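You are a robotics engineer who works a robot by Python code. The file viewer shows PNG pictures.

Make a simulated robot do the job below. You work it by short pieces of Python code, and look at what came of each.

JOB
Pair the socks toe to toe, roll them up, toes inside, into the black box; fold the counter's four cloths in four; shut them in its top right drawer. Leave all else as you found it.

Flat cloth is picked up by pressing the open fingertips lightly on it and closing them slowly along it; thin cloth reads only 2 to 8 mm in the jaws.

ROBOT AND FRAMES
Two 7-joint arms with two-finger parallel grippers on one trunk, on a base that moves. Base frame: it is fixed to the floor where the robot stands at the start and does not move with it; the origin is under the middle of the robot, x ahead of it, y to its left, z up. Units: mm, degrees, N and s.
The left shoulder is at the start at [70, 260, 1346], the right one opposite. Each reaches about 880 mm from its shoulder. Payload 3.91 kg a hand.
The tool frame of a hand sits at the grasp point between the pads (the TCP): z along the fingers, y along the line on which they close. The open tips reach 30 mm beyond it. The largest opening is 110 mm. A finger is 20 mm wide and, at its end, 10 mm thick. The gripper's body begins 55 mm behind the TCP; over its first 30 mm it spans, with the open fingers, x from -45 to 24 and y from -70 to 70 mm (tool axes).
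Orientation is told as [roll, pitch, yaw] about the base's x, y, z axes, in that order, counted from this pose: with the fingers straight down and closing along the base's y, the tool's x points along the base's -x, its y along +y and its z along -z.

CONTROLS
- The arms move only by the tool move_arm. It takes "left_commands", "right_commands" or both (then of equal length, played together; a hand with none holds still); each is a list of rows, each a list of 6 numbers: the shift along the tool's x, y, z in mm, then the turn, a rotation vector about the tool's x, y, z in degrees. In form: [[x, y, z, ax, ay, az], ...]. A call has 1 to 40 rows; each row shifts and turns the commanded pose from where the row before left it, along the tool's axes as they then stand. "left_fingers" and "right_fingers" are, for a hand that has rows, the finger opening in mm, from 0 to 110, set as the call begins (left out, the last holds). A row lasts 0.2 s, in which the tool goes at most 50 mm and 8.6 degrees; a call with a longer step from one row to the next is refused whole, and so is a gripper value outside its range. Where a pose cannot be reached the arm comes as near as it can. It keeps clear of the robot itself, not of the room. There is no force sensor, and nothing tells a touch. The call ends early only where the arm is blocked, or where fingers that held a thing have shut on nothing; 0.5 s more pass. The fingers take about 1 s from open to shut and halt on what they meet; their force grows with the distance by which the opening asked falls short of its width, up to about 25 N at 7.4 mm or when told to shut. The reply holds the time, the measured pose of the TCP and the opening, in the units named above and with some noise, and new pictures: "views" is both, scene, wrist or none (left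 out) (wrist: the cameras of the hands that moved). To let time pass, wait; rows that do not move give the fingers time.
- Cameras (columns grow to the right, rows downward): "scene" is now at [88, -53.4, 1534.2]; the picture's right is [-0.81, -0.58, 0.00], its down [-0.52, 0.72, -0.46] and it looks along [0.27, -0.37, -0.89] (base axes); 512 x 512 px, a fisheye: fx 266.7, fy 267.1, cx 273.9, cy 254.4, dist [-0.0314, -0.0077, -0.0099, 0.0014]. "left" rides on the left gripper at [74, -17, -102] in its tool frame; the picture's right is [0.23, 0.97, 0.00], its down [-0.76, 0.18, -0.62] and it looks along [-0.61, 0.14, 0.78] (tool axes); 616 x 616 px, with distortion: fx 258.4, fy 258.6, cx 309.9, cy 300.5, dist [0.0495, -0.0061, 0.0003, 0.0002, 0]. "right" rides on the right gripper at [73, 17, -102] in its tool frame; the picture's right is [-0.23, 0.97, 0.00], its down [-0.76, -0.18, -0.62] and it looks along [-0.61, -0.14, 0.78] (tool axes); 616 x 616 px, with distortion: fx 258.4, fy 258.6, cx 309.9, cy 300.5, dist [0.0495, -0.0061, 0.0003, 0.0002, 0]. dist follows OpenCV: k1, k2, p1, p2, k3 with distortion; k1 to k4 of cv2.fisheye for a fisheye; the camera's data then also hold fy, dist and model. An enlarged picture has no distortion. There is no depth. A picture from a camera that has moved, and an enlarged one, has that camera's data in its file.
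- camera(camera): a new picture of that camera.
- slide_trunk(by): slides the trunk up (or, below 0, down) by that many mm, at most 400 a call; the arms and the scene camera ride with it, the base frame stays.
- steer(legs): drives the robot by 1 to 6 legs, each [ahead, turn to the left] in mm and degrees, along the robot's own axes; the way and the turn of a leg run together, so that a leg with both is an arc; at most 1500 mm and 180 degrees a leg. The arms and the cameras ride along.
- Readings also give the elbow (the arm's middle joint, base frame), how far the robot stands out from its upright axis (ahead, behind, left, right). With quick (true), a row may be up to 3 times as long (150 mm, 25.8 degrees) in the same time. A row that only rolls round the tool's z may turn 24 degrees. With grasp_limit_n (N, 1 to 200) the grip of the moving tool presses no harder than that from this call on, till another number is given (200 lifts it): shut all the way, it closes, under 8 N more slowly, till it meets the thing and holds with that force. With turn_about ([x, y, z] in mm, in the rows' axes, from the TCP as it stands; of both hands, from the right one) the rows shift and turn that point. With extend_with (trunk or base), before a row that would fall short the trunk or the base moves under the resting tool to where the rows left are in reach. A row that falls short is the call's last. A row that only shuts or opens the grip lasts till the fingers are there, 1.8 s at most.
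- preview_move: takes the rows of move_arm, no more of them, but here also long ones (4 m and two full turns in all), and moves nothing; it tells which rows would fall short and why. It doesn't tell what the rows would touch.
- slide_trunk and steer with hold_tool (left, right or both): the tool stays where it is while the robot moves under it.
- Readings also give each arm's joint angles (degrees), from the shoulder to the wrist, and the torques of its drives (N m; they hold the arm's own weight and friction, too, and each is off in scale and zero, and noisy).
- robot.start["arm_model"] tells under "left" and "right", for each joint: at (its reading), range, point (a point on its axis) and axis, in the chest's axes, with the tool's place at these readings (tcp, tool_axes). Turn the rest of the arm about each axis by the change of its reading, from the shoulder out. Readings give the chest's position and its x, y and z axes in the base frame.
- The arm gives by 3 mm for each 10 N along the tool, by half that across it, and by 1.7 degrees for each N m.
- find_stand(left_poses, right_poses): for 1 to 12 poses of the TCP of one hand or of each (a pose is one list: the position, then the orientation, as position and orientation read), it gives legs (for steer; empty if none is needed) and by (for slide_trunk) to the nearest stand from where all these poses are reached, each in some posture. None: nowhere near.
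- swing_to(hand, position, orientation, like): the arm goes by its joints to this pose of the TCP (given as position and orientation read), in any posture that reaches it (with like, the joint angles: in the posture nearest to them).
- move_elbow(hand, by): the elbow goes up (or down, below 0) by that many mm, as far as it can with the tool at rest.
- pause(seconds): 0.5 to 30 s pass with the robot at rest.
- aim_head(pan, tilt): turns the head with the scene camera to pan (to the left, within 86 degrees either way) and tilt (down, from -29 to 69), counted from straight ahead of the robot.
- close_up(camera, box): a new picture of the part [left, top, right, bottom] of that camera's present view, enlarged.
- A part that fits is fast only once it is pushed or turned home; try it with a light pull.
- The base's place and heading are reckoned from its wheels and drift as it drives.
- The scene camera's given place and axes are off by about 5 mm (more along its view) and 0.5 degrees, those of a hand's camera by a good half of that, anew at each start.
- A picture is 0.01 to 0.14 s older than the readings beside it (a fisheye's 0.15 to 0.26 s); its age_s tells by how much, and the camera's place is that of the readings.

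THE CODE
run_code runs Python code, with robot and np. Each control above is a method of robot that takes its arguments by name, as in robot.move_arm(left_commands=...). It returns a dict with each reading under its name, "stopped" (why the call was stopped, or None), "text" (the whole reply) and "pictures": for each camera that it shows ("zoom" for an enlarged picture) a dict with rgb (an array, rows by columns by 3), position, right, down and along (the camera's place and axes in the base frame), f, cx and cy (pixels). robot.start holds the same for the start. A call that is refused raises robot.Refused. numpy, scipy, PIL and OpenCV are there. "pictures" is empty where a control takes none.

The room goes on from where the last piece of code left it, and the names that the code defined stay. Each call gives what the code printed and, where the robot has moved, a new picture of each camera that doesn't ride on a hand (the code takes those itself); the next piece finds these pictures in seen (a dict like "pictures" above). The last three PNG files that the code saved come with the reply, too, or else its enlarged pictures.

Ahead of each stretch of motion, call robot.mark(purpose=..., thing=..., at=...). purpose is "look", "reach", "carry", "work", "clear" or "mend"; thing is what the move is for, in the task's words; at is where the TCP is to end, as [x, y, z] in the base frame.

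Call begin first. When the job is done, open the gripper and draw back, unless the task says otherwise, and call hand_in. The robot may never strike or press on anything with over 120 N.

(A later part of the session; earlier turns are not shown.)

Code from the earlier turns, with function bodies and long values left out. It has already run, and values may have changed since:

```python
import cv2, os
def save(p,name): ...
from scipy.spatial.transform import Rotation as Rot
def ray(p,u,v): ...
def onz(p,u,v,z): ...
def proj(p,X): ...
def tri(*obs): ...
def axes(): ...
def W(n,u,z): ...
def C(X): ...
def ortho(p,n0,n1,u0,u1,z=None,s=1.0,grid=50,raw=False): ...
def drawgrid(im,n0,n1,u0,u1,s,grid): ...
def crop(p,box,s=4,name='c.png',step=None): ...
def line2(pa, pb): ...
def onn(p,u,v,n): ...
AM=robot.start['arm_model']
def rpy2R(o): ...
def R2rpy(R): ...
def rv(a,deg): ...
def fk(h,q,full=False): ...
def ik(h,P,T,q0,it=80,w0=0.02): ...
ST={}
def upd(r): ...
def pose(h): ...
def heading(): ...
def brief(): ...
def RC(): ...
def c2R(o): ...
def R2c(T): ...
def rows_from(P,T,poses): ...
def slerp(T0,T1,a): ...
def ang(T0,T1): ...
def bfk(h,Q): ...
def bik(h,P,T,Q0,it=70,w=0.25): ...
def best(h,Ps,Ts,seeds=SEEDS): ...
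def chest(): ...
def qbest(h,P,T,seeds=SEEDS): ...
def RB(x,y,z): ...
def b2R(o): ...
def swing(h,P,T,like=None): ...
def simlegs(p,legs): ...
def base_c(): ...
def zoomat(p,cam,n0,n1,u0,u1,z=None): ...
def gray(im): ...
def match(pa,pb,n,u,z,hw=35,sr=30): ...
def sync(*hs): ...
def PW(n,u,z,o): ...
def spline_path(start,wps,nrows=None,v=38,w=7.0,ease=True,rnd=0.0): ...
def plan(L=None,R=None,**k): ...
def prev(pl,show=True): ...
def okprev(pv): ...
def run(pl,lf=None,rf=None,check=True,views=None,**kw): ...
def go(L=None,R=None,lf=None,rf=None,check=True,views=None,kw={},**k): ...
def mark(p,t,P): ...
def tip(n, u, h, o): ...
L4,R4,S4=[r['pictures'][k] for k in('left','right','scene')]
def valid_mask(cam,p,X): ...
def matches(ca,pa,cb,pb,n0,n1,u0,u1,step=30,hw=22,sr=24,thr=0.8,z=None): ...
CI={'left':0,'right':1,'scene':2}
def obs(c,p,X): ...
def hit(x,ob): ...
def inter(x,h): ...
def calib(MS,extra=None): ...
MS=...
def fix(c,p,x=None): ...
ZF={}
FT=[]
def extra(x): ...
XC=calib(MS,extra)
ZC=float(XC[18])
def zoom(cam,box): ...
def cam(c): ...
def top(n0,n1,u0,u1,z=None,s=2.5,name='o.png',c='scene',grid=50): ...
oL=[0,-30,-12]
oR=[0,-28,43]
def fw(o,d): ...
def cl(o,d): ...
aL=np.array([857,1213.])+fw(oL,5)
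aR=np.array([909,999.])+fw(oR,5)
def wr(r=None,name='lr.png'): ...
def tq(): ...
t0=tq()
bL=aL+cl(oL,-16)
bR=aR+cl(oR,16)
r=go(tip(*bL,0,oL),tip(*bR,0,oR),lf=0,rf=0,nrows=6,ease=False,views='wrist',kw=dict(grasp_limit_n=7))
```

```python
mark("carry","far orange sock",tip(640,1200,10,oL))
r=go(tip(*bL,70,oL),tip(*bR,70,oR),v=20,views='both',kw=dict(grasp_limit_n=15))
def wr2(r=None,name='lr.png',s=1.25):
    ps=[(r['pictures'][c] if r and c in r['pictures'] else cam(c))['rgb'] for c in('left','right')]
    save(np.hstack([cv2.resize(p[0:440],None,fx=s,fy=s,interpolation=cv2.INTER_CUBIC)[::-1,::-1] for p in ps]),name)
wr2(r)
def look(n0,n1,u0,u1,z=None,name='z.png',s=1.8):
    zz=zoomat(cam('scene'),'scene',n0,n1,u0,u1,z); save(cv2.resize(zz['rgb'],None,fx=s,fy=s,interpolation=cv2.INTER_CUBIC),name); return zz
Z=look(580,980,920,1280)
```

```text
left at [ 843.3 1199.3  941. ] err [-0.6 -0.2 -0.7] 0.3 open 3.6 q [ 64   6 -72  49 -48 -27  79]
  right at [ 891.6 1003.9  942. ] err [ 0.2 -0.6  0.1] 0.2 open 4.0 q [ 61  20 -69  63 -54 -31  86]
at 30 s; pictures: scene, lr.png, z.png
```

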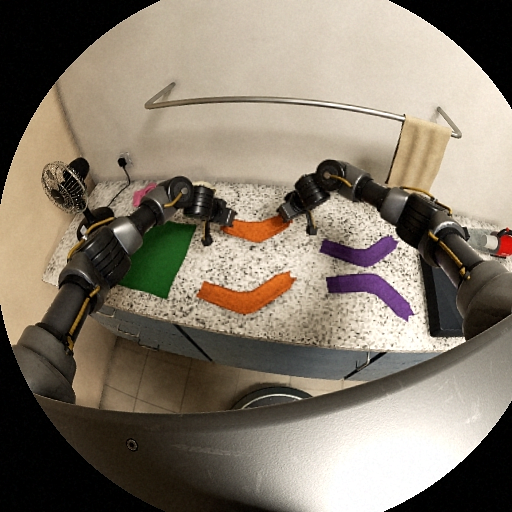

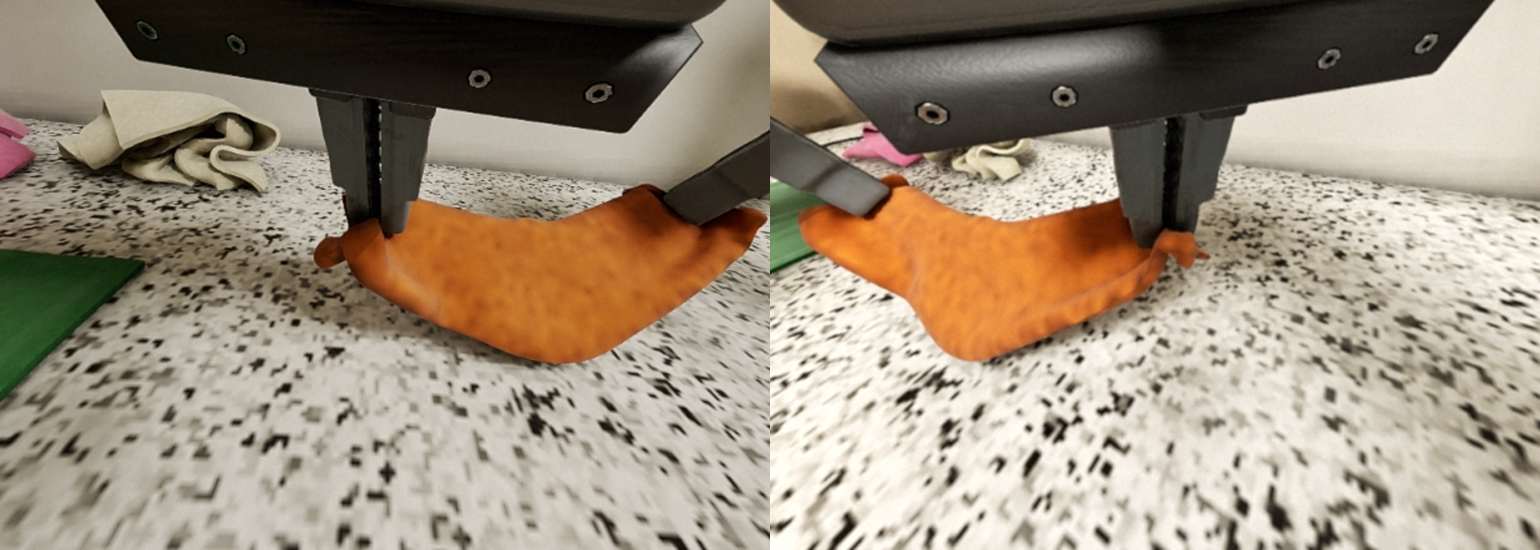

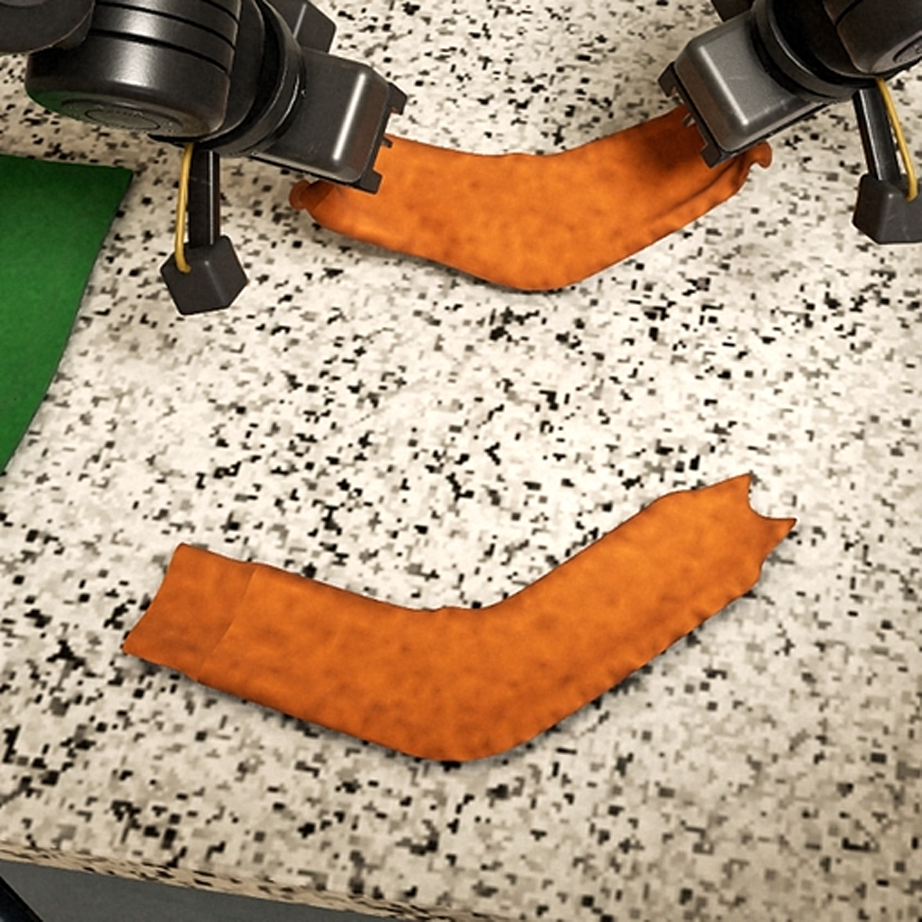

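```python
def fx(r,c): return fix(c,r['pictures'][c])
X,e=tri((fx(r,'left'),172,149.6),(fx(r,'right'),456,152),(Z,540/1.8,290/1.8)); print('heel',C(X),e)
oL2=[0,-28,-9]; oR2=[0,-26,46]
cL=np.array([640,1213.])+fw(oL2,5)+cl(oL2,-16); cR=np.array([706,998.])+fw(oR2,5)+cl(oR2,16)
print(np.linalg.norm(bL-bR),np.linalg.norm(cL-cR))
off=np.array([-22,-7.])
r=go([tip(*(bL-[40,0]),100,oL),tip(*(cL+off+[20,0]),100,oL2),tip(*(cL+off),75,oL2)],[tip(*(bR-[40,0]),100,oR),tip(*(cR+off+[20,0]),100,oR2),tip(*(cR+off),75,oR2)],v=25,views='both')
wr2(r); Z=look(520,880,920,1280)
```

```text
heel [ 840.5 1100.   848.9] [0.4, 0.7, 0.6]
187.24538844843914 191.91249327938363
  left at [ 605.6 1191.5  946. ] err [-0.9 -0.1 -0.9] 0.1 open 3.6 q [ 57  29 -83 112 -67 -50 127]
  right at [666.2 995.6 946.5] err [-0.6 -0.7 -0.6] 0.1 open 4.0 q [ 61  24 -88 111 -70 -48 136]
at 33 s; pictures: scene, lr.png, z.png
```

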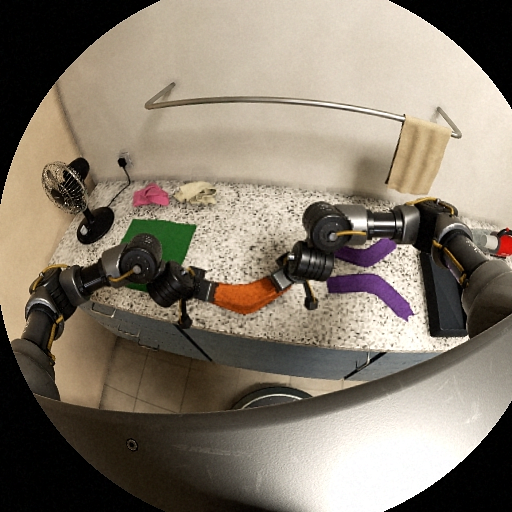

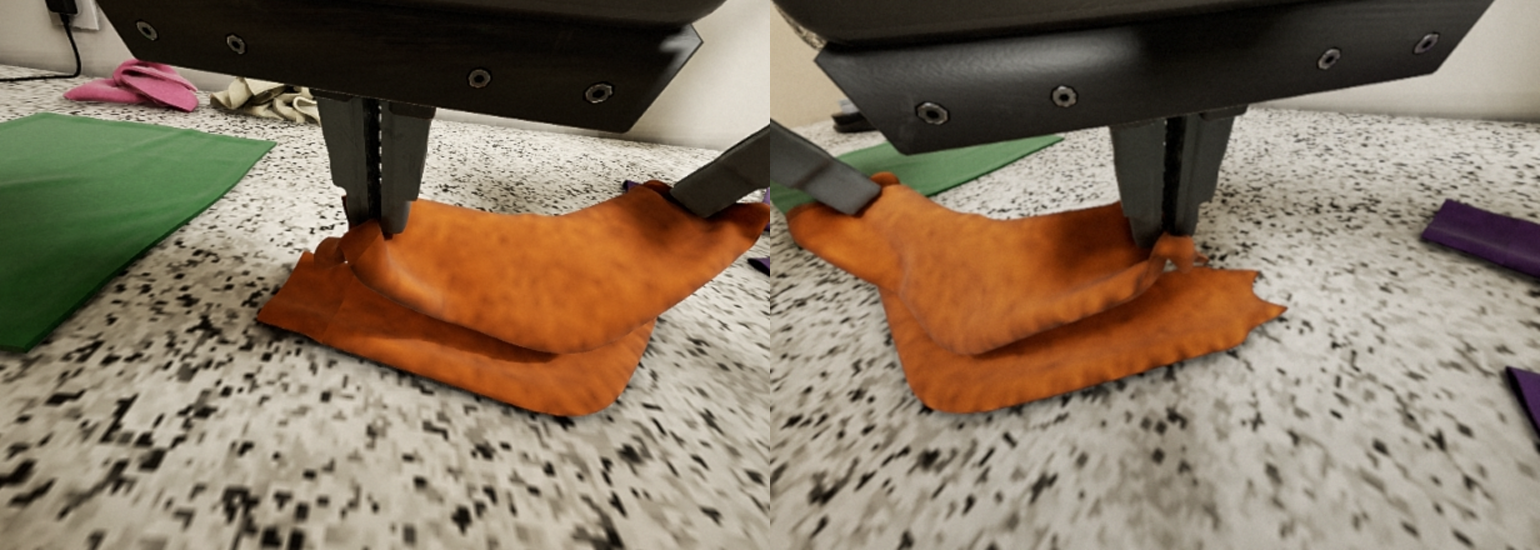

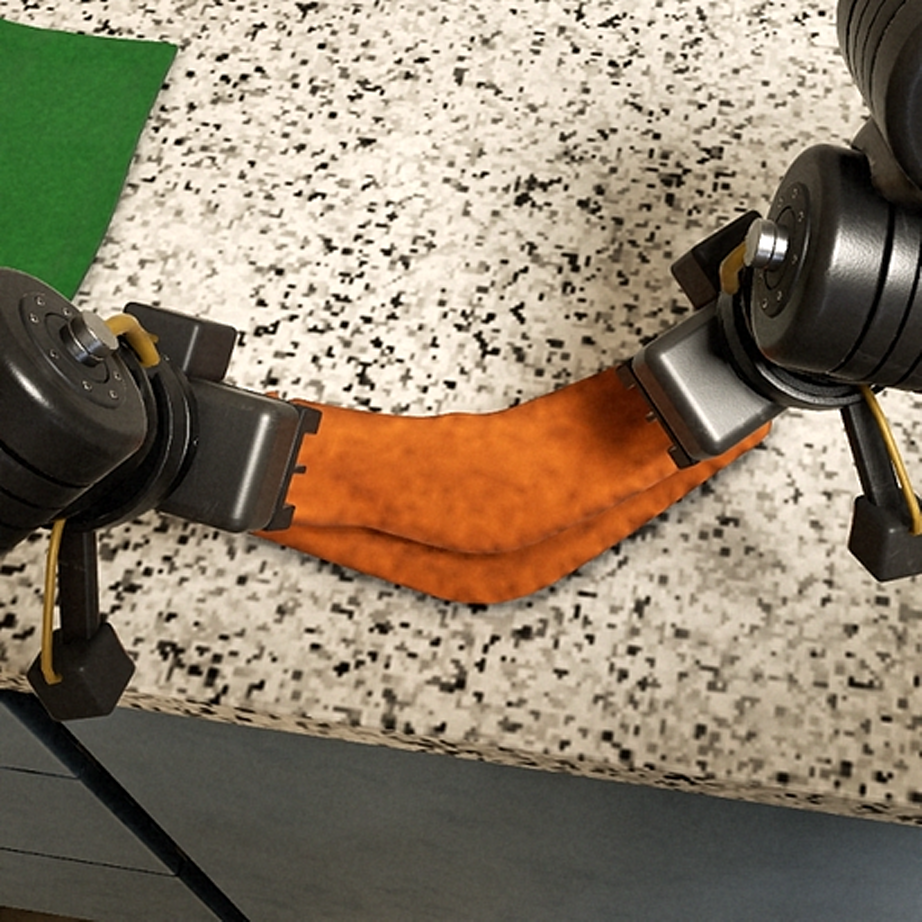

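```python
d=np.array([-1,-0.2])
wl=[tip(*(cL+d*40),76,oL2),tip(*(cL+d*38),62,oL2),tip(*(cL+d*18),44,oL2),tip(*(cL+d*5),24,oL2),tip(*cL,5,oL2)]
wrr=[tip(*(cR+d*40),76,oR2),tip(*(cR+d*38),62,oR2),tip(*(cR+d*18),44,oR2),tip(*(cR+d*5),24,oR2),tip(*cR,5,oR2)]
r=go(wl,wrr,v=14,views='both')
wr2(r,'a.png')
```

```text
left at [ 627.7 1198.4  876.5] err [-0.8 -0.2 -0.4] 0.1 open 3.6 q [ 50  29 -84  99 -45 -49 104]
  right at [ 689.1 1002.9  877.1] err [ 0.3 -0.3  0. ] 0.1 open 4.0 q [ 56  25 -92  98 -49 -47 114]
at 35 s; pictures: scene, a.png
```

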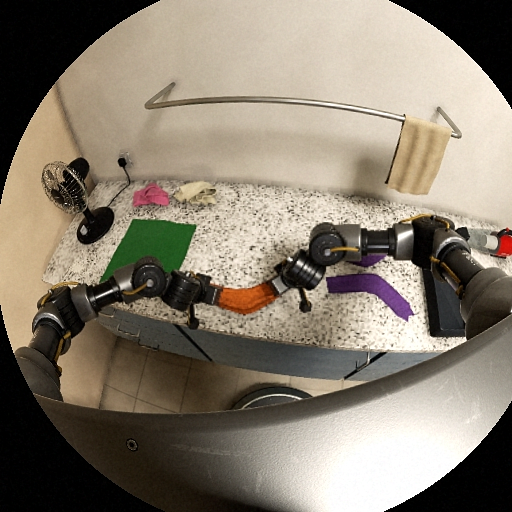

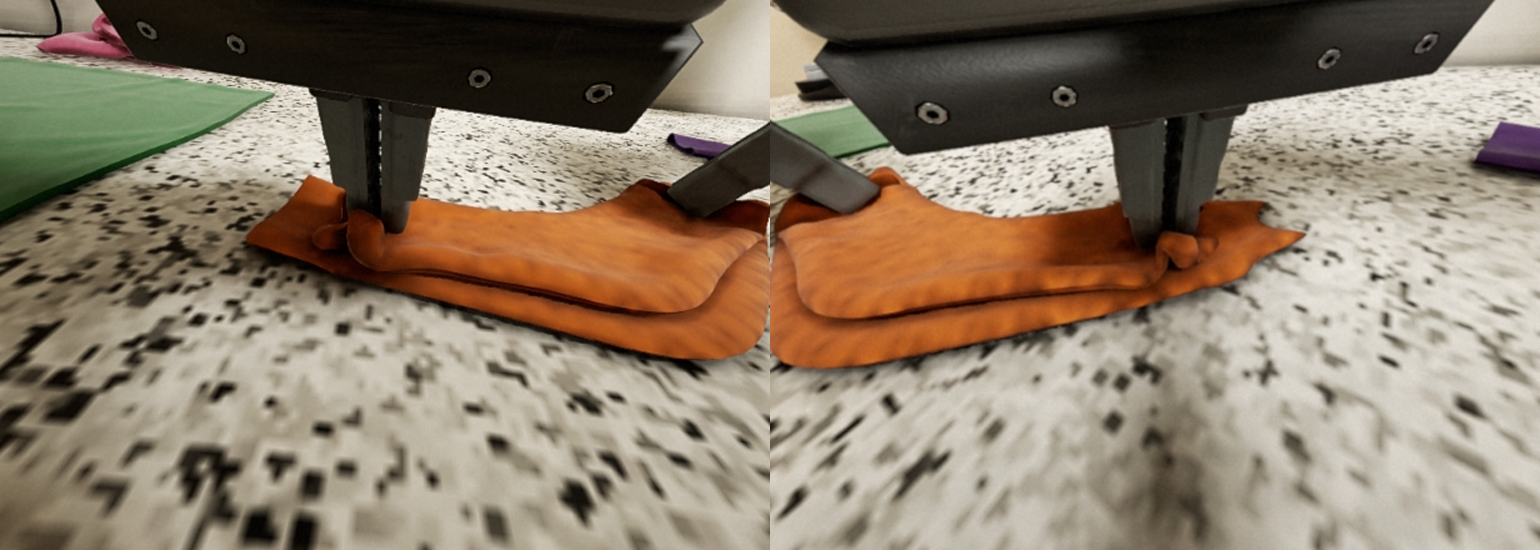

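```python
mark("clear","orange socks",tip(*cL,60,oL2))
eL=cL+cl(oL2,18); eR=cR+cl(oR2,-18)
r=go(tip(*eL,5,oL2),tip(*eR,5,oR2),lf=45,rf=45,nrows=3,ease=False)
r=go(tip(*eL,45,oL2),tip(*eR,45,oR2),v=20,views='both')
wr2(r,'a.png')
save(np.vstack([ortho(fx(r,'left'),560,780,900,1300,ZC+8,2.2),ortho(fx(r,'right'),560,780,900,1300,ZC+8,2.2)]),'o2.png')
```

```text
left at [ 630.  1215.8  876.5] err [-1.3 -0.6 -0.4] 0.2 open 45.2 q [ 51  31 -85  99 -44 -46 102]
  right at [701.7 990.5 876.7] err [-0.  -0.2 -0.4] 0.1 open 44.8 q [ 57  27 -92  97 -47 -45 112]
  left at [ 630.4 1216.2  916.3] err [-1.  -0.2 -0.6] 0.2 open 45.2 q [ 54  31 -82 104 -54 -47 111]
  right at [702.3 989.8 916.5] err [ 0.6 -0.9 -0.6] 0.1 open 44.8 q [ 60  27 -89 102 -57 -45 120]
at 37 s; pictures: scene, a.png, o2.png
```

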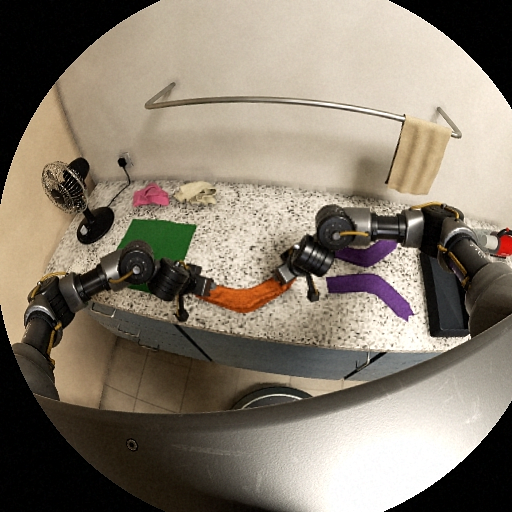

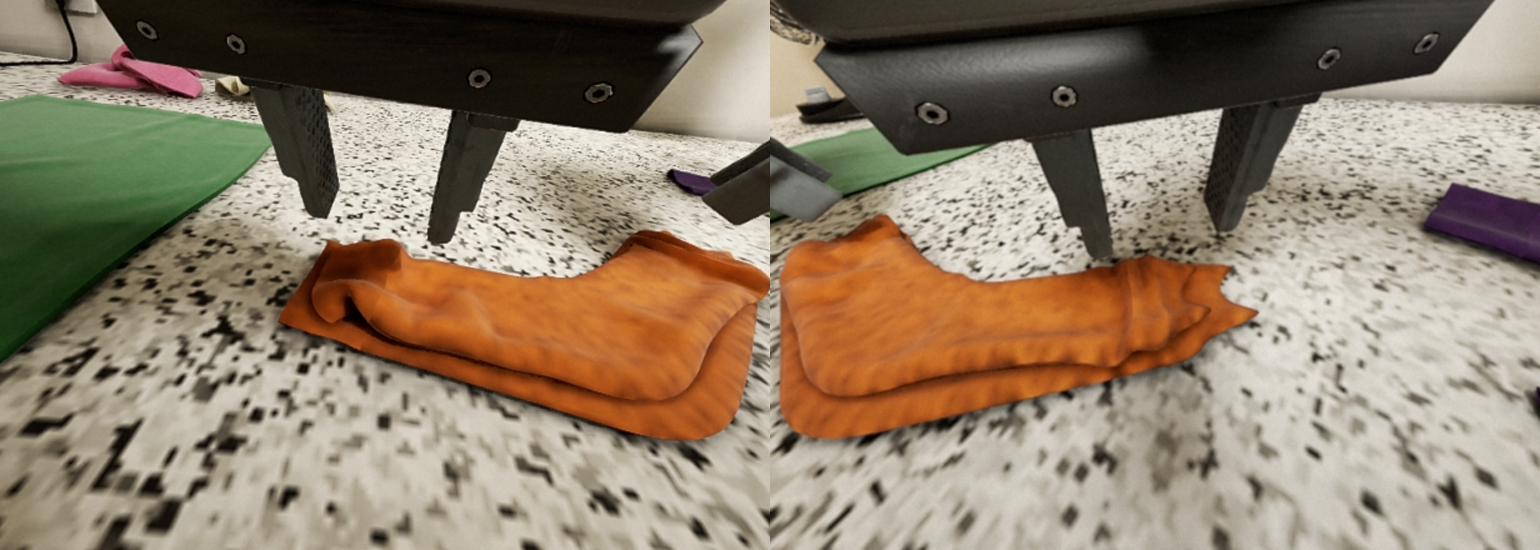

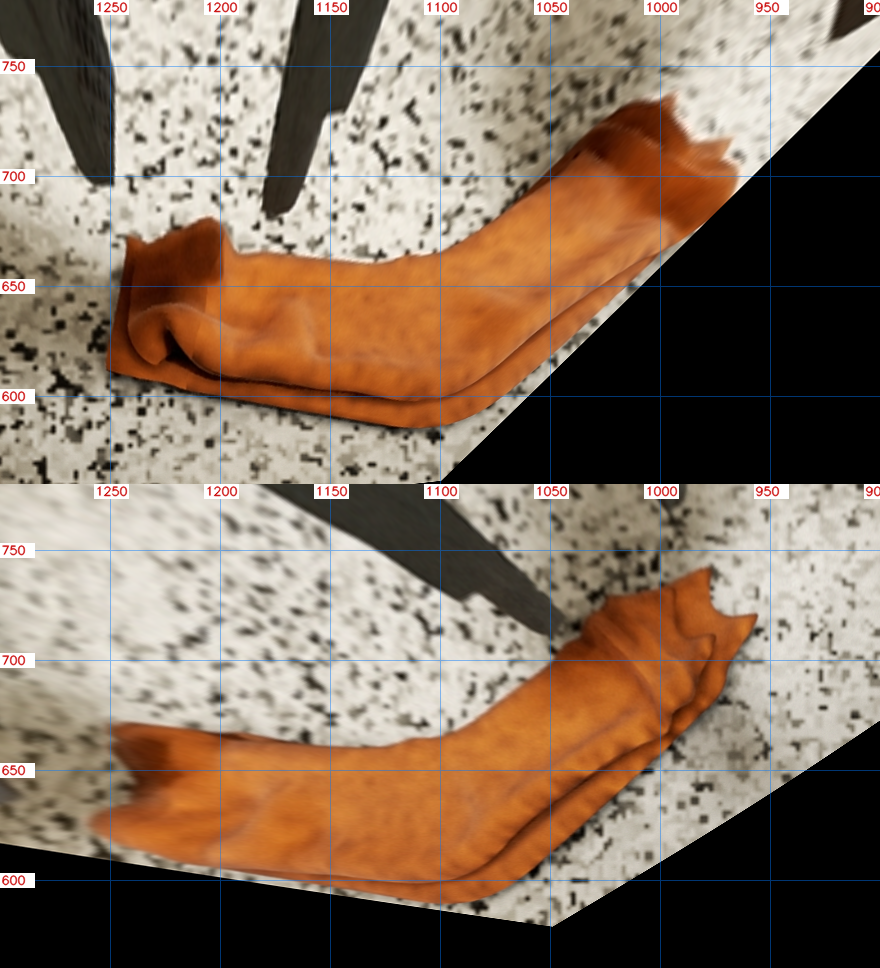

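```python
def toolR(zdir,xhint):
    z=np.array(zdir,float);z/=np.linalg.norm(z);x=np.array(xhint,float);x-=z*(x@z);x/=np.linalg.norm(x);return np.c_[x,np.cross(z,x),z]
def sp(az,el,roll):
    # robot-frame tool axes: fingers toward azimuth az, elevation el; roll 0 = camera on top
    a,e=np.radians([az,el]); return toolR([np.cos(a)*np.cos(e),np.sin(a)*np.cos(e),np.sin(e)],[0,0,1])@rv([0,0,1],roll)
rng=np.random.default_rng(0)
def rollrange(h,P,az,el,cz):
    rg=np.array(AM[h]['range']); Q0=rng.uniform(rg[:,0],rg[:,1],(300,7)); Q0[:,6]=0
    rolls=rng.uniform(-180,180,300); Ts=np.array([sp(az,el,r) for r in rolls])
    Q,mg,pts=bik(h,np.tile(np.array(P)-[0,0,cz],(300,1)),Ts,Q0,w=0.02)
    ok=(mg>3)&(pts[:,3,2]+cz>930)&(Q[:,0]<110)
    off=(rolls-Q[:,6]*(1 if h=='right' else -1))%360
    i=np.argsort(off[ok]); return off[ok][i],Q[ok][i],pts[ok][i,3]+[0,0,cz]
for cz in (1366,1426):
  for P,az,el in [((480,0,1080),90,5),((480,0,970),90,-30),((480,-50,1080),70,5)]:
    off,Q,E=rollrange('right',P,az,el,cz); print(cz,P,az,el,len(off))
    for k in np.linspace(0,len(off)-1,4).astype(int): print('    roll at j7=0:',round(off[k]),Q[k,:6].round(),E[k].round())
for t in (-50,-65,-80):
    for y in (0,60): print(t,y,qbest('left',RB(480,y,1240),b2R([0,t,-90])))
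```

```text
1366 (480, 0, 1080) 90 5 112
    roll at j7=0: 107 [  72.   27. -129.   92.   44.   27.] [ 395. -410. 1239.]
    roll at j7=0: 124 [ 54.  34. -93.  95.   7.  32.] [ 338. -444. 1171.]
    roll at j7=0: 140 [ 36.  29. -56.  93. -29.  30.] [ 286. -420. 1098.]
    roll at j7=0: 159 [ 24.  10. -16.  87. -73.  16.] [ 248. -319. 1036.]
1366 (480, 0, 970) 90 -30 104
    roll at j7=0: 112 [  78.   23. -131.   94.   10.   10.] [ 416. -385. 1274.]
    roll at j7=0: 129 [ 59.  30. -93.  93. -23.   9.] [ 364. -420. 1188.]
    roll at j7=0: 145 [ 39.  24. -54.  90. -54.  -0.] [ 307. -390. 1100.]
    roll at j7=0: 156 [ 29.  12. -26.  85. -77. -14.] [ 273. -324. 1052.]
1366 (480, -50, 1080) 70 5 109
    roll at j7=0: 119 [  68.   36. -129.  105.   49.    9.] [ 360. -462. 1227.]
    roll at j7=0: 132 [ 40.  42. -80. 107.  10.  14.] [ 266. -490. 1137.]
    roll at j7=0: 146 [ 15.  28. -32. 107. -32.  12.] [ 185. -423. 1043.]
    roll at j7=0: 157 [  9.   4.   3. 103. -71.   2.] [ 162. -291.  999.]
1426 (480, 0, 1080) 90 5 123
    roll at j7=0: 102 [  66.   21. -136.   79.   55.   29.] [ 392. -375. 1262.]
    roll at j7=0: 126 [ 51.  30. -96.  85.  11.  38.] [ 333. -422. 1206.]
    roll at j7=0: 153 [ 32.  24. -52.  82. -38.  35.] [ 273. -392. 1134.]
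    roll at j7=0: 173 [ 24.   8. -16.  73. -77.  18.] [ 247. -307. 1094.]
1426 (480, 0, 970) 90 -30 106
    roll at j7=0: 110 [  74.   17. -139.   83.   21.   13.] [ 416. -352. 1300.]
    roll at j7=0: 134 [ 55.  26. -97.  83. -18.  14.] [ 358. -400. 1222.]
    roll at j7=0: 152 [ 39.  23. -63.  80. -46.   6.] [ 307. -383. 1156.]
    roll at j7=0: 170 [ 26.   9. -24.  73. -74. -14.] [ 260. -309. 1101.]
1426 (480, -50, 1080) 70 5 121
    roll at j7=0: 117 [  61.   32. -130.   94.   53.   13.] [ 353. -439. 1248.]
    roll at j7=0: 131 [ 42.  39. -92.  97.  21.  21.] [ 279. -472. 1190.]
    roll at j7=0: 151 [ 16.  29. -40.  97. -26.  20.] [ 185. -424. 1104.]
    roll at j7=0: 169 [  8.   5.   1.  91. -70.   6.] [ 153. -293. 1057.]
-50 0 (array([ 87.8,  30.5, -76.1, 113.9, -52.4,   7.7,  87.9]), np.float64(30.06549961970822))
-50 60 (array([ 87.5,  39.5, -75.5, 116.7, -52.6,  12.9,  84.4]), np.float64(27.30720749663145))
-65 0 (array([ 72.6,  34.1, -64.9, 115.2, -46. ,   7.1,  79.3]), np.float64(28.806404168166168))
-65 60 (array([ 71.7,  42.9, -63.3, 117. , -45.9,  13.8,  76.9]), np.float64(26.95507595798334))
-80 0 (array([ 56.8,  33.6, -53. , 114.3, -40.6,  10. ,  69.6]), np.float64(29.656690816992892))
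-80 60 (array([ 55.1,  42. , -50.2, 115.7, -40.6,  17.5,  69. ]), np.float64(28.325157637982784))
at 37 s; pictures: none, as the robot has not moved
```

```python
def SP(x,y,z,az,el,roll): return (RB(x,y,z),rv([0,0,1],heading())@sp(az,el,roll))
def Rb(P):
    bx,by,hd=ST['robot x, y, heading']; return rv([0,0,1],-hd)@(np.asarray(P,float)-[bx,by,0])
oL=[0,-22,-8]
aL=np.array([641,1216.])+fw(oL,3)
mark("reach","cuffs of the orange pair",tip(*aL,0,oL))
upd(robot.slide_trunk(by=60)); sync()
wait=SP(480,-150,1030,90,-35,325)
print(Rb(pose('right')[0]),ang(pose('right')[1],wait[1]))
pl=plan([tip(*aL,30,oL)],[wait]); prev(pl)
print(qbest('right',*wait,seeds=np.array([[26,9,-24,73,-74,-14,165.]])))
```

```text
[ 504.8 -109.2  975.9] 102.42726295499875
17 rows: every row is in reach
(array([ 30.5,  32.3, -29.8,  90.5, -77.1,   1. , 170.9]), np.float64(1.1457182401877049))
at 38 s; pictures: scene
```

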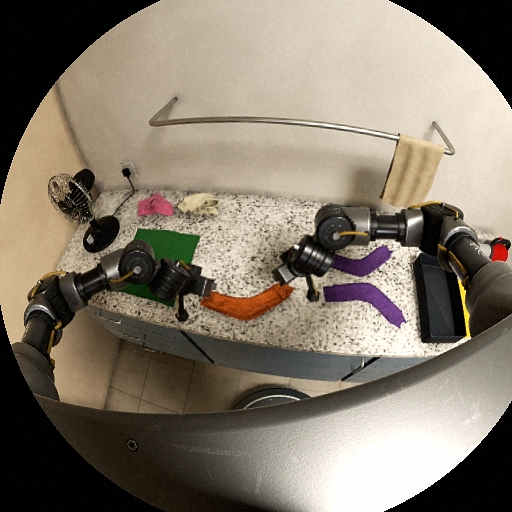

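```python
wait=SP(480,-150,1030,90,-35,312)
r=go([tip(*aL,30,oL),tip(*aL,12,oL)],[wait],lf=54,rf=70)
r=go(tip(*aL,0.5,oL),None,v=6,views='both')
wr(r)
```

```text
left at [ 633.1 1216.9  885.2] err [ 0.2 -0.2  0.9] 0.2 open 54.4 q [ 49  26 -86  87 -44 -42 100]
  right at [ 691.6  943.1 1030.7] err [ 0.2 -0.4  0.7] 0.4 open 70.0 q [ 45  44 -64  95 -50  13 168]
  left at [ 633.1 1217.5  875.4] err [0.2 0.4 2.6] 0.3 open 54.4 q [ 49  26 -88  85 -41 -41  98]
at 43 s; pictures: scene, lr.png
```

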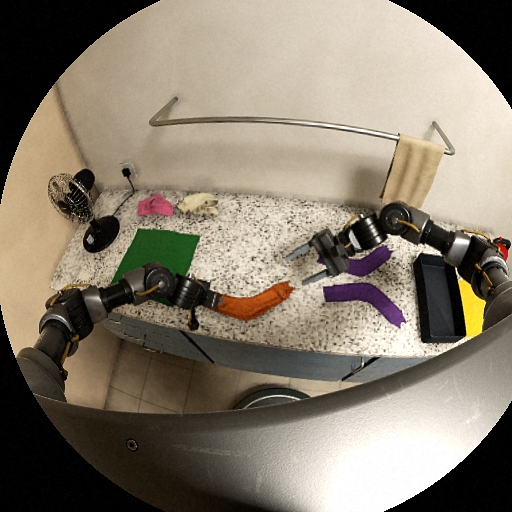

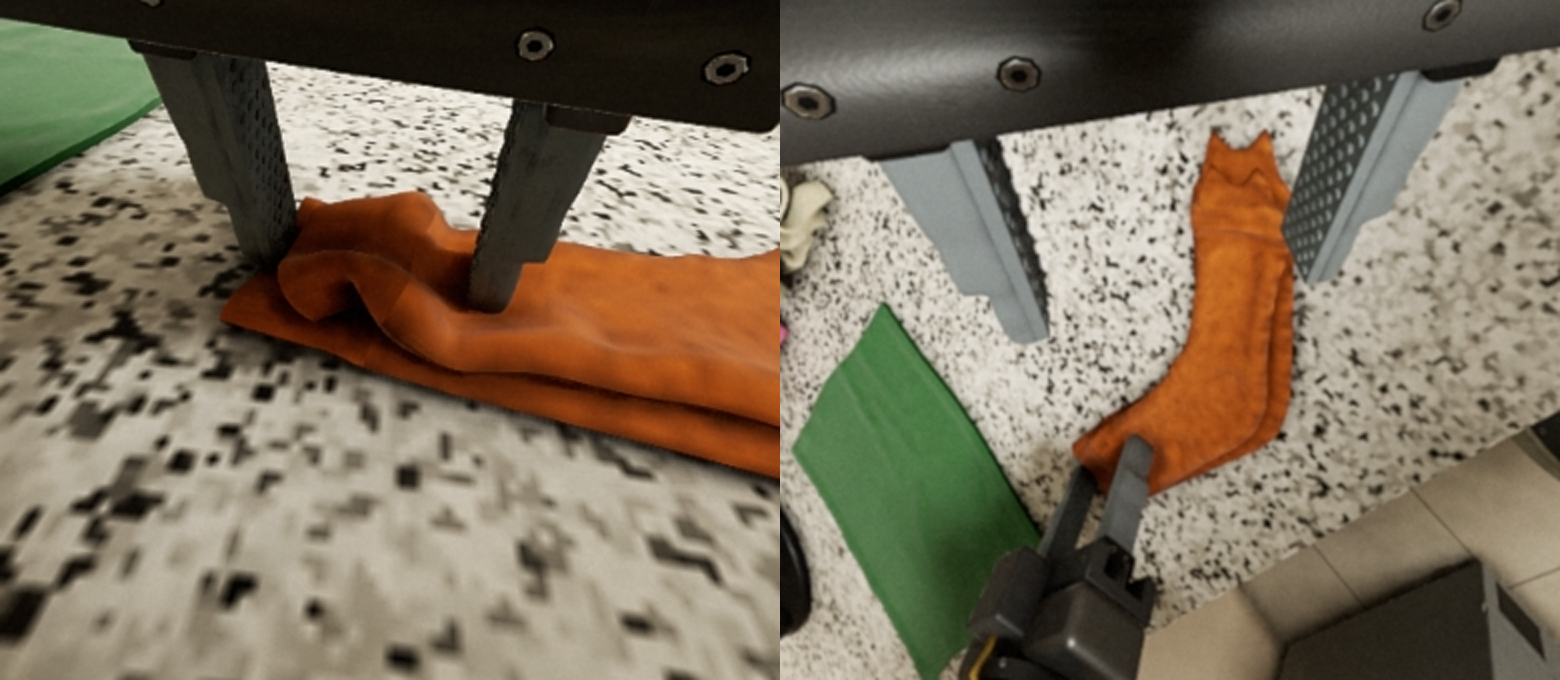

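```python
oLr=[-2,-22,-8]
r=go(tip(*aL,0.3,oLr),None,nrows=1)
bL=aL+cl(oL,-22)
r=go(tip(*bL,0.5,oLr),None,lf=0,nrows=6,ease=False,views='both',kw=dict(grasp_limit_n=7))
wr(r)
```

```text
left at [ 633.4 1218.3  875. ] err [0.4 0.1 2.4] 0.4 open 54.4 q [ 49  26 -87  85 -41 -38  97]
  left at [ 630.3 1195.6  875. ] err [ 0.4 -0.8  2.2] 0.3 open 30.8 q [ 48  24 -87  85 -42 -41  99]
at 46 s; pictures: scene, lr.png
```

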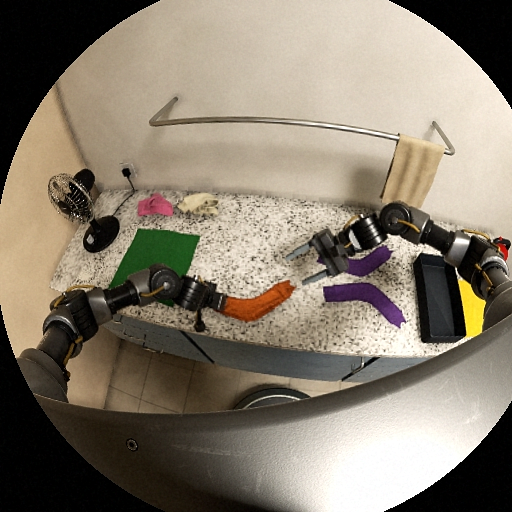

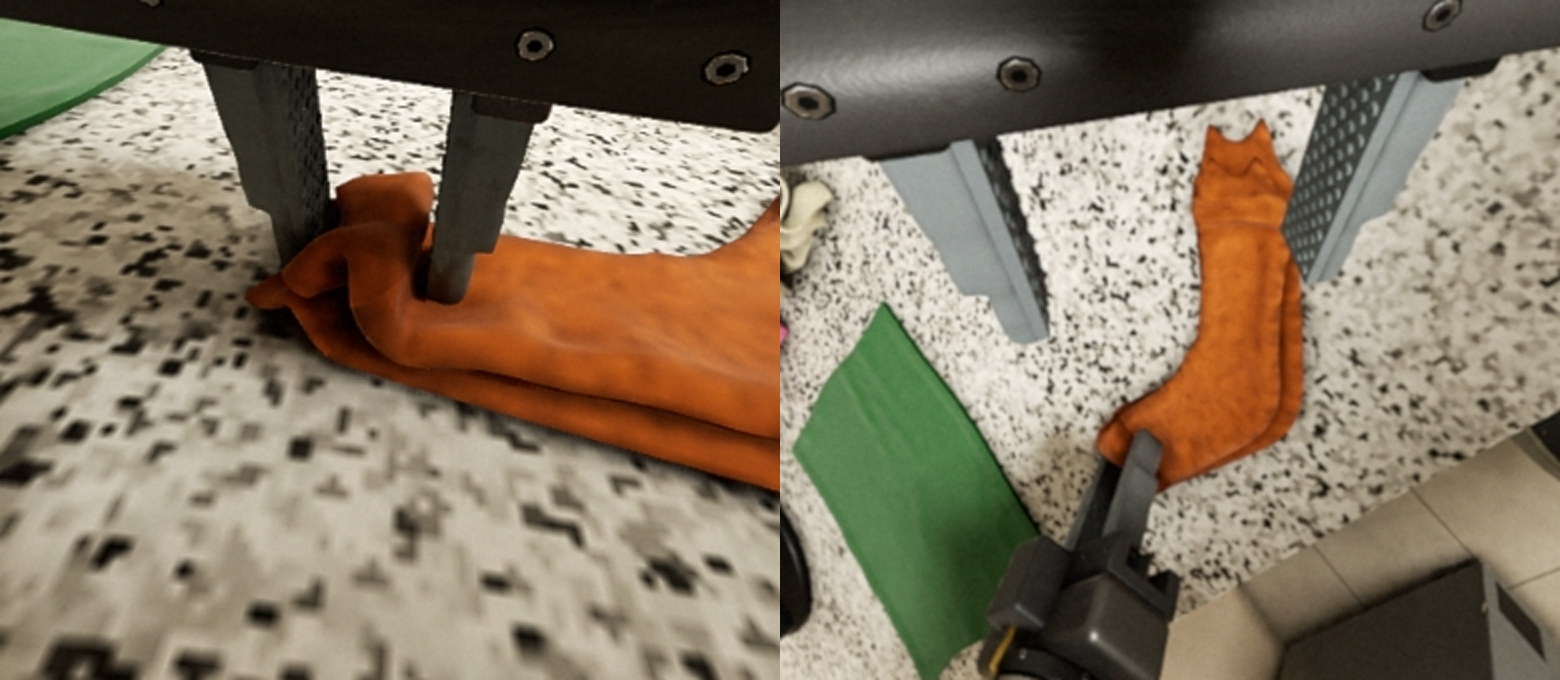

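```python
r=go(tip(*bL,1.5,oLr),None,lf=0,nrows=4,ease=False,views='both',kw=dict(grasp_limit_n=20))
wr(r)
```

```text
left at [ 630.4 1196.3  875.2] err [ 0.5 -0.1  1.4] 0.4 open 6.4 q [ 48  24 -87  85 -42 -41  99]
at 47 s; pictures: scene, lr.png
```

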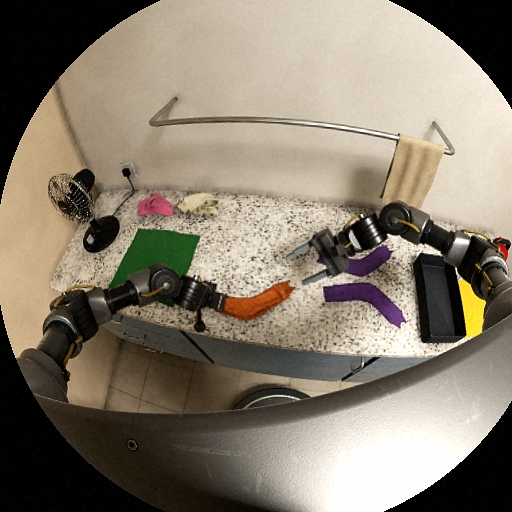

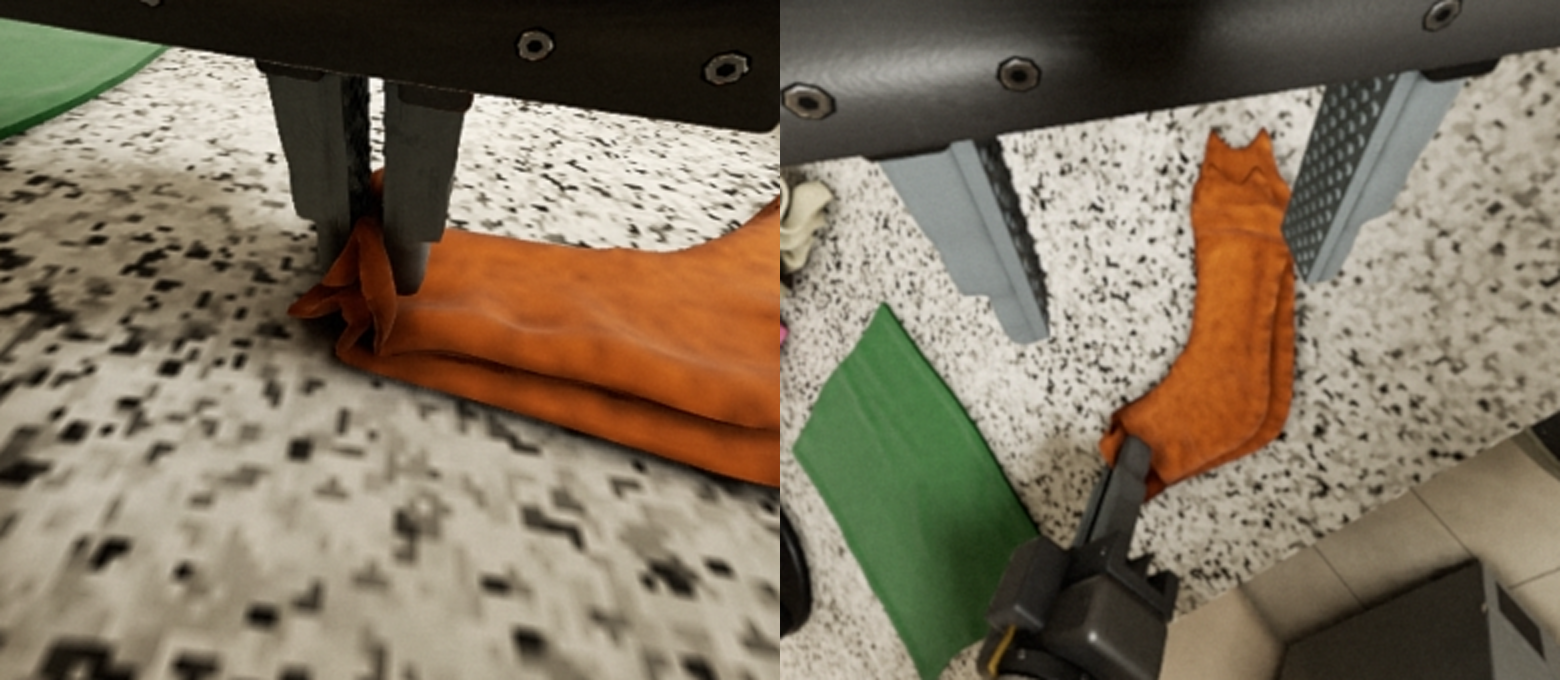

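```python
hang=(RB(480,75,1245),b2R([0,-52,-90]))
mark("work","orange pair: hang it for rolling",hang)
w1=[tip(638,1185,70,[0,-24,-8]),tip(642,1165,170,[0,-30,-12])]
r=go(w1,None,v=25,views='both'); wr2(r,'a.png')
print(r['left_opening'])
prev(plan([tip(640,1150,280,[0,-40,-35]),hang],None,v=25,w=6))
```

```text
left at [ 626.9 1167.8 1042.9] err [-0.5 -0.4  1.2] 0.2 open 6.0 q [ 62  25 -82 113 -72 -48 132]
6.0
13 rows: every row is in reach
at 49 s; pictures: scene, a.png
```

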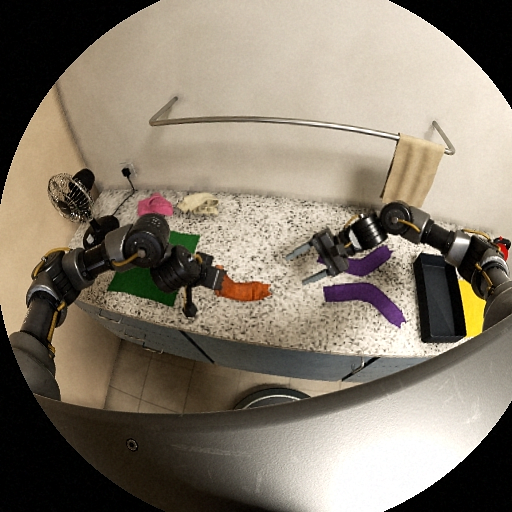

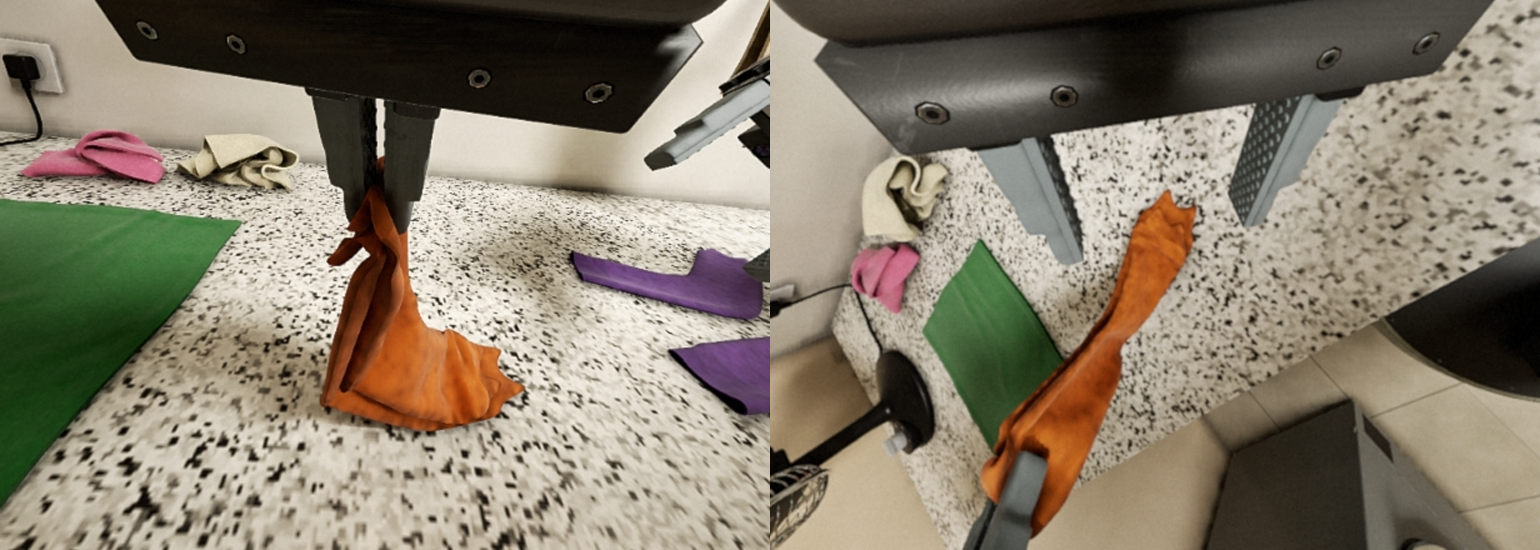

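```python
r=go([tip(640,1150,280,[0,-40,-35]),hang],None,v=25,w=6)
upd(robot.pause(seconds=1.0))
def zoomP(c,P,rad):
    p=cam(c); P=np.asarray(P,float); d=P-p['position']; q=proj(p,P); 
    e=np.cross(d,[0,0,1.]); e/=np.linalg.norm(e); hw=np.linalg.norm(proj(p,P+e*rad)-q); S=p['rgb'].shape[0]; hw=min(hw,S/2); q=np.clip(q,hw,S-hw)
    return zoom(c,[q[0]-hw,q[1]-hw,q[0]+hw,q[1]+hw])
def show(*ps,name='z.png',size=760,ticks=True):
    ims=[]
    for p in ps:
        H=p['rgb'].shape[0]; s=size/H; im=cv2.resize(p['rgb'],(size,size),interpolation=cv2.INTER_CUBIC)
        if ticks:
            for k in range(0,H,50):
                X=int((k+.5)*s); cv2.line(im,(X,0),(X,7),(255,0,0),1); cv2.line(im,(0,X),(7,X),(255,0,0),1)
                cv2.putText(im,str(k),(X-12,19),0,.4,(255,0,0),1,cv2.LINE_AA); cv2.putText(im,str(k),(9,X+4),0,.4,(255,0,0),1,cv2.LINE_AA)
        ims.append(im)
    save(np.hstack(ims),name)
Za=zoomP('scene',RB(480,20,1090),190); Rr=cam('right'); show(Za,Rr)
```

```text
left at [ 619.7 1155.9 1245.6] err [ 0.1 -0.9  0.6] 0.3 open 6.0 q [ 71  40 -64 116 -59   9  74]
at 55 s; pictures: scene, z.png
```

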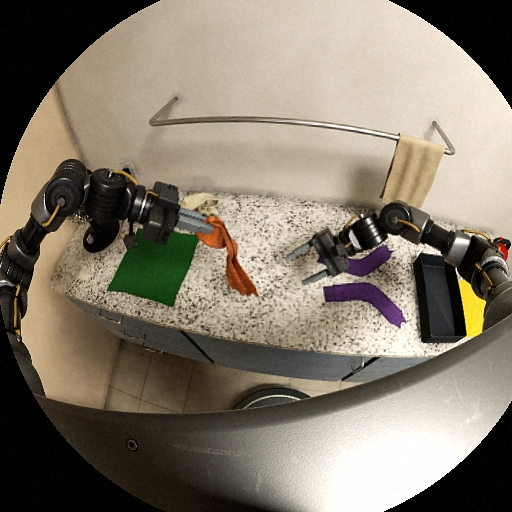

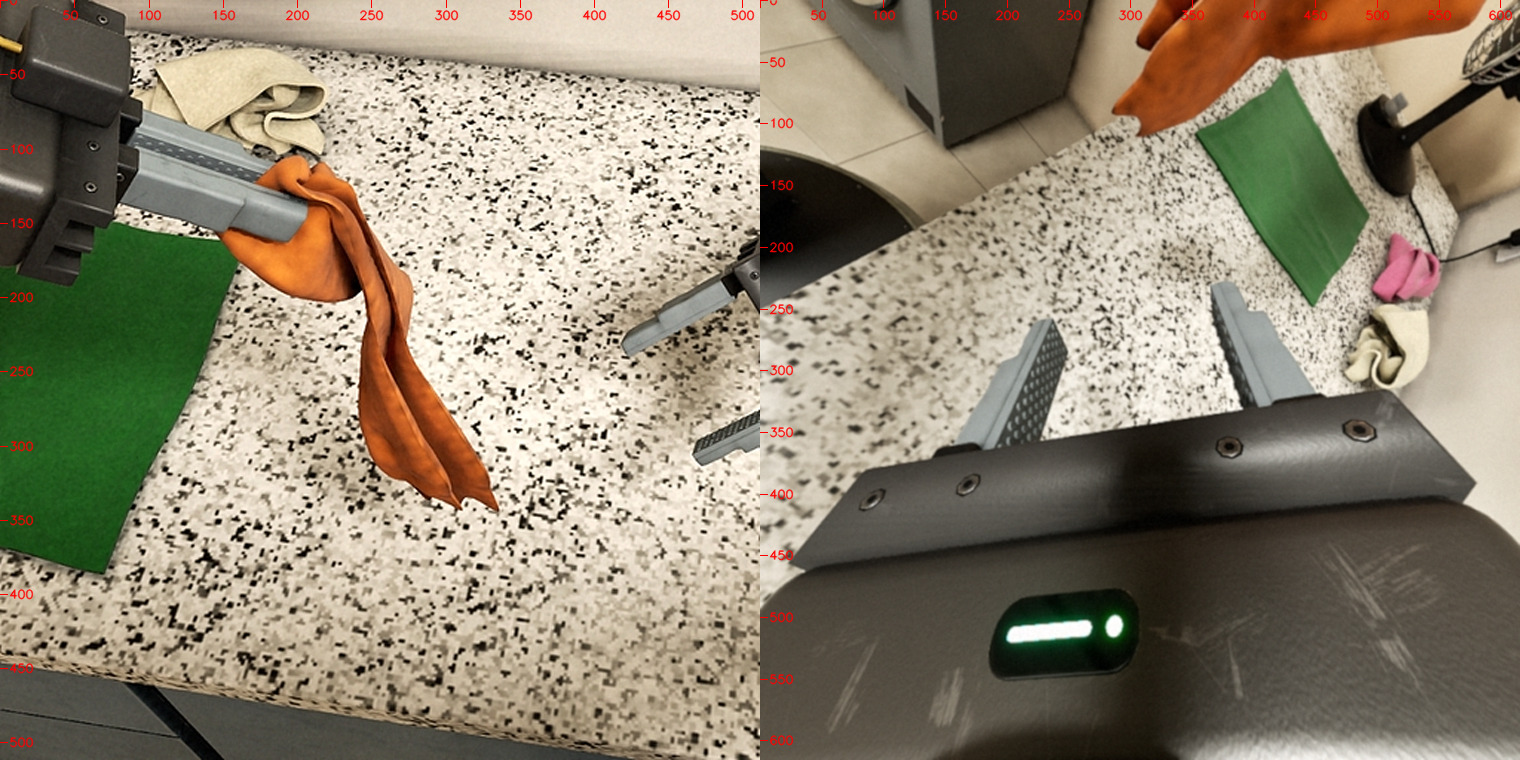

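```python
Za=zoom('scene',[205,235,275,305]); Zr=zoom('right',[260,0,440,180]); Ll=cam('left'); show(Za,Zr); save(Ll,'l.png')
```

```text
at 55 s; pictures: z.png, l.png
```

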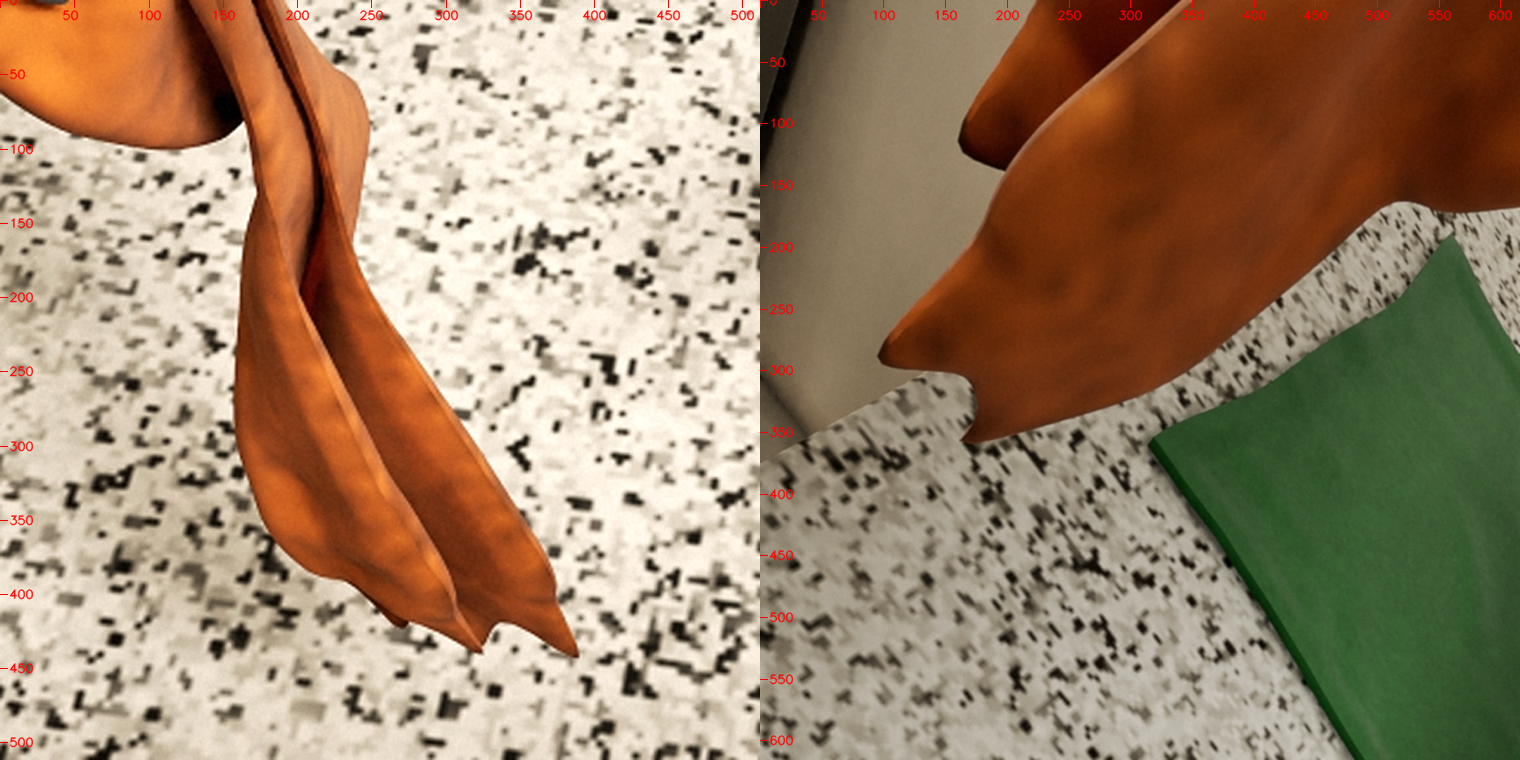

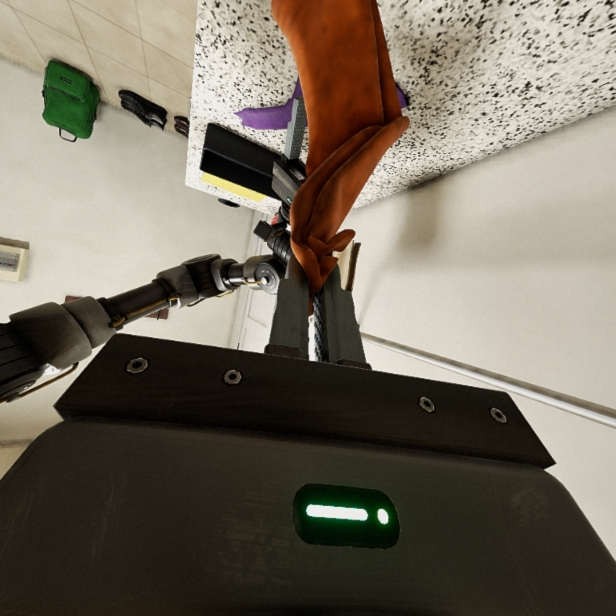

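```python
for a,b in [((389,442),(96,289)),((273,421),(165,358)),((325,439),(162,112)),((374,385),(178,190)),((250,85),(520,162))]:
    X,e=tri((Za,*a),(Zr,*b)); print(Rb(X),e)
```

```text
[ 429.5  -19.2 1005.2] [1.6, 1.6]
[452.6  19.9 977.9] [7.6, 7.6]
[ 425.5    2.7 1024. ] [1.7, 1.7]
[ 436.9  -17.6 1030.2] [4.4, 4.4]
[ 504.3    7.4 1076.4] [31.7, 31.7]
at 55 s; pictures: none, as the robot has not moved
```

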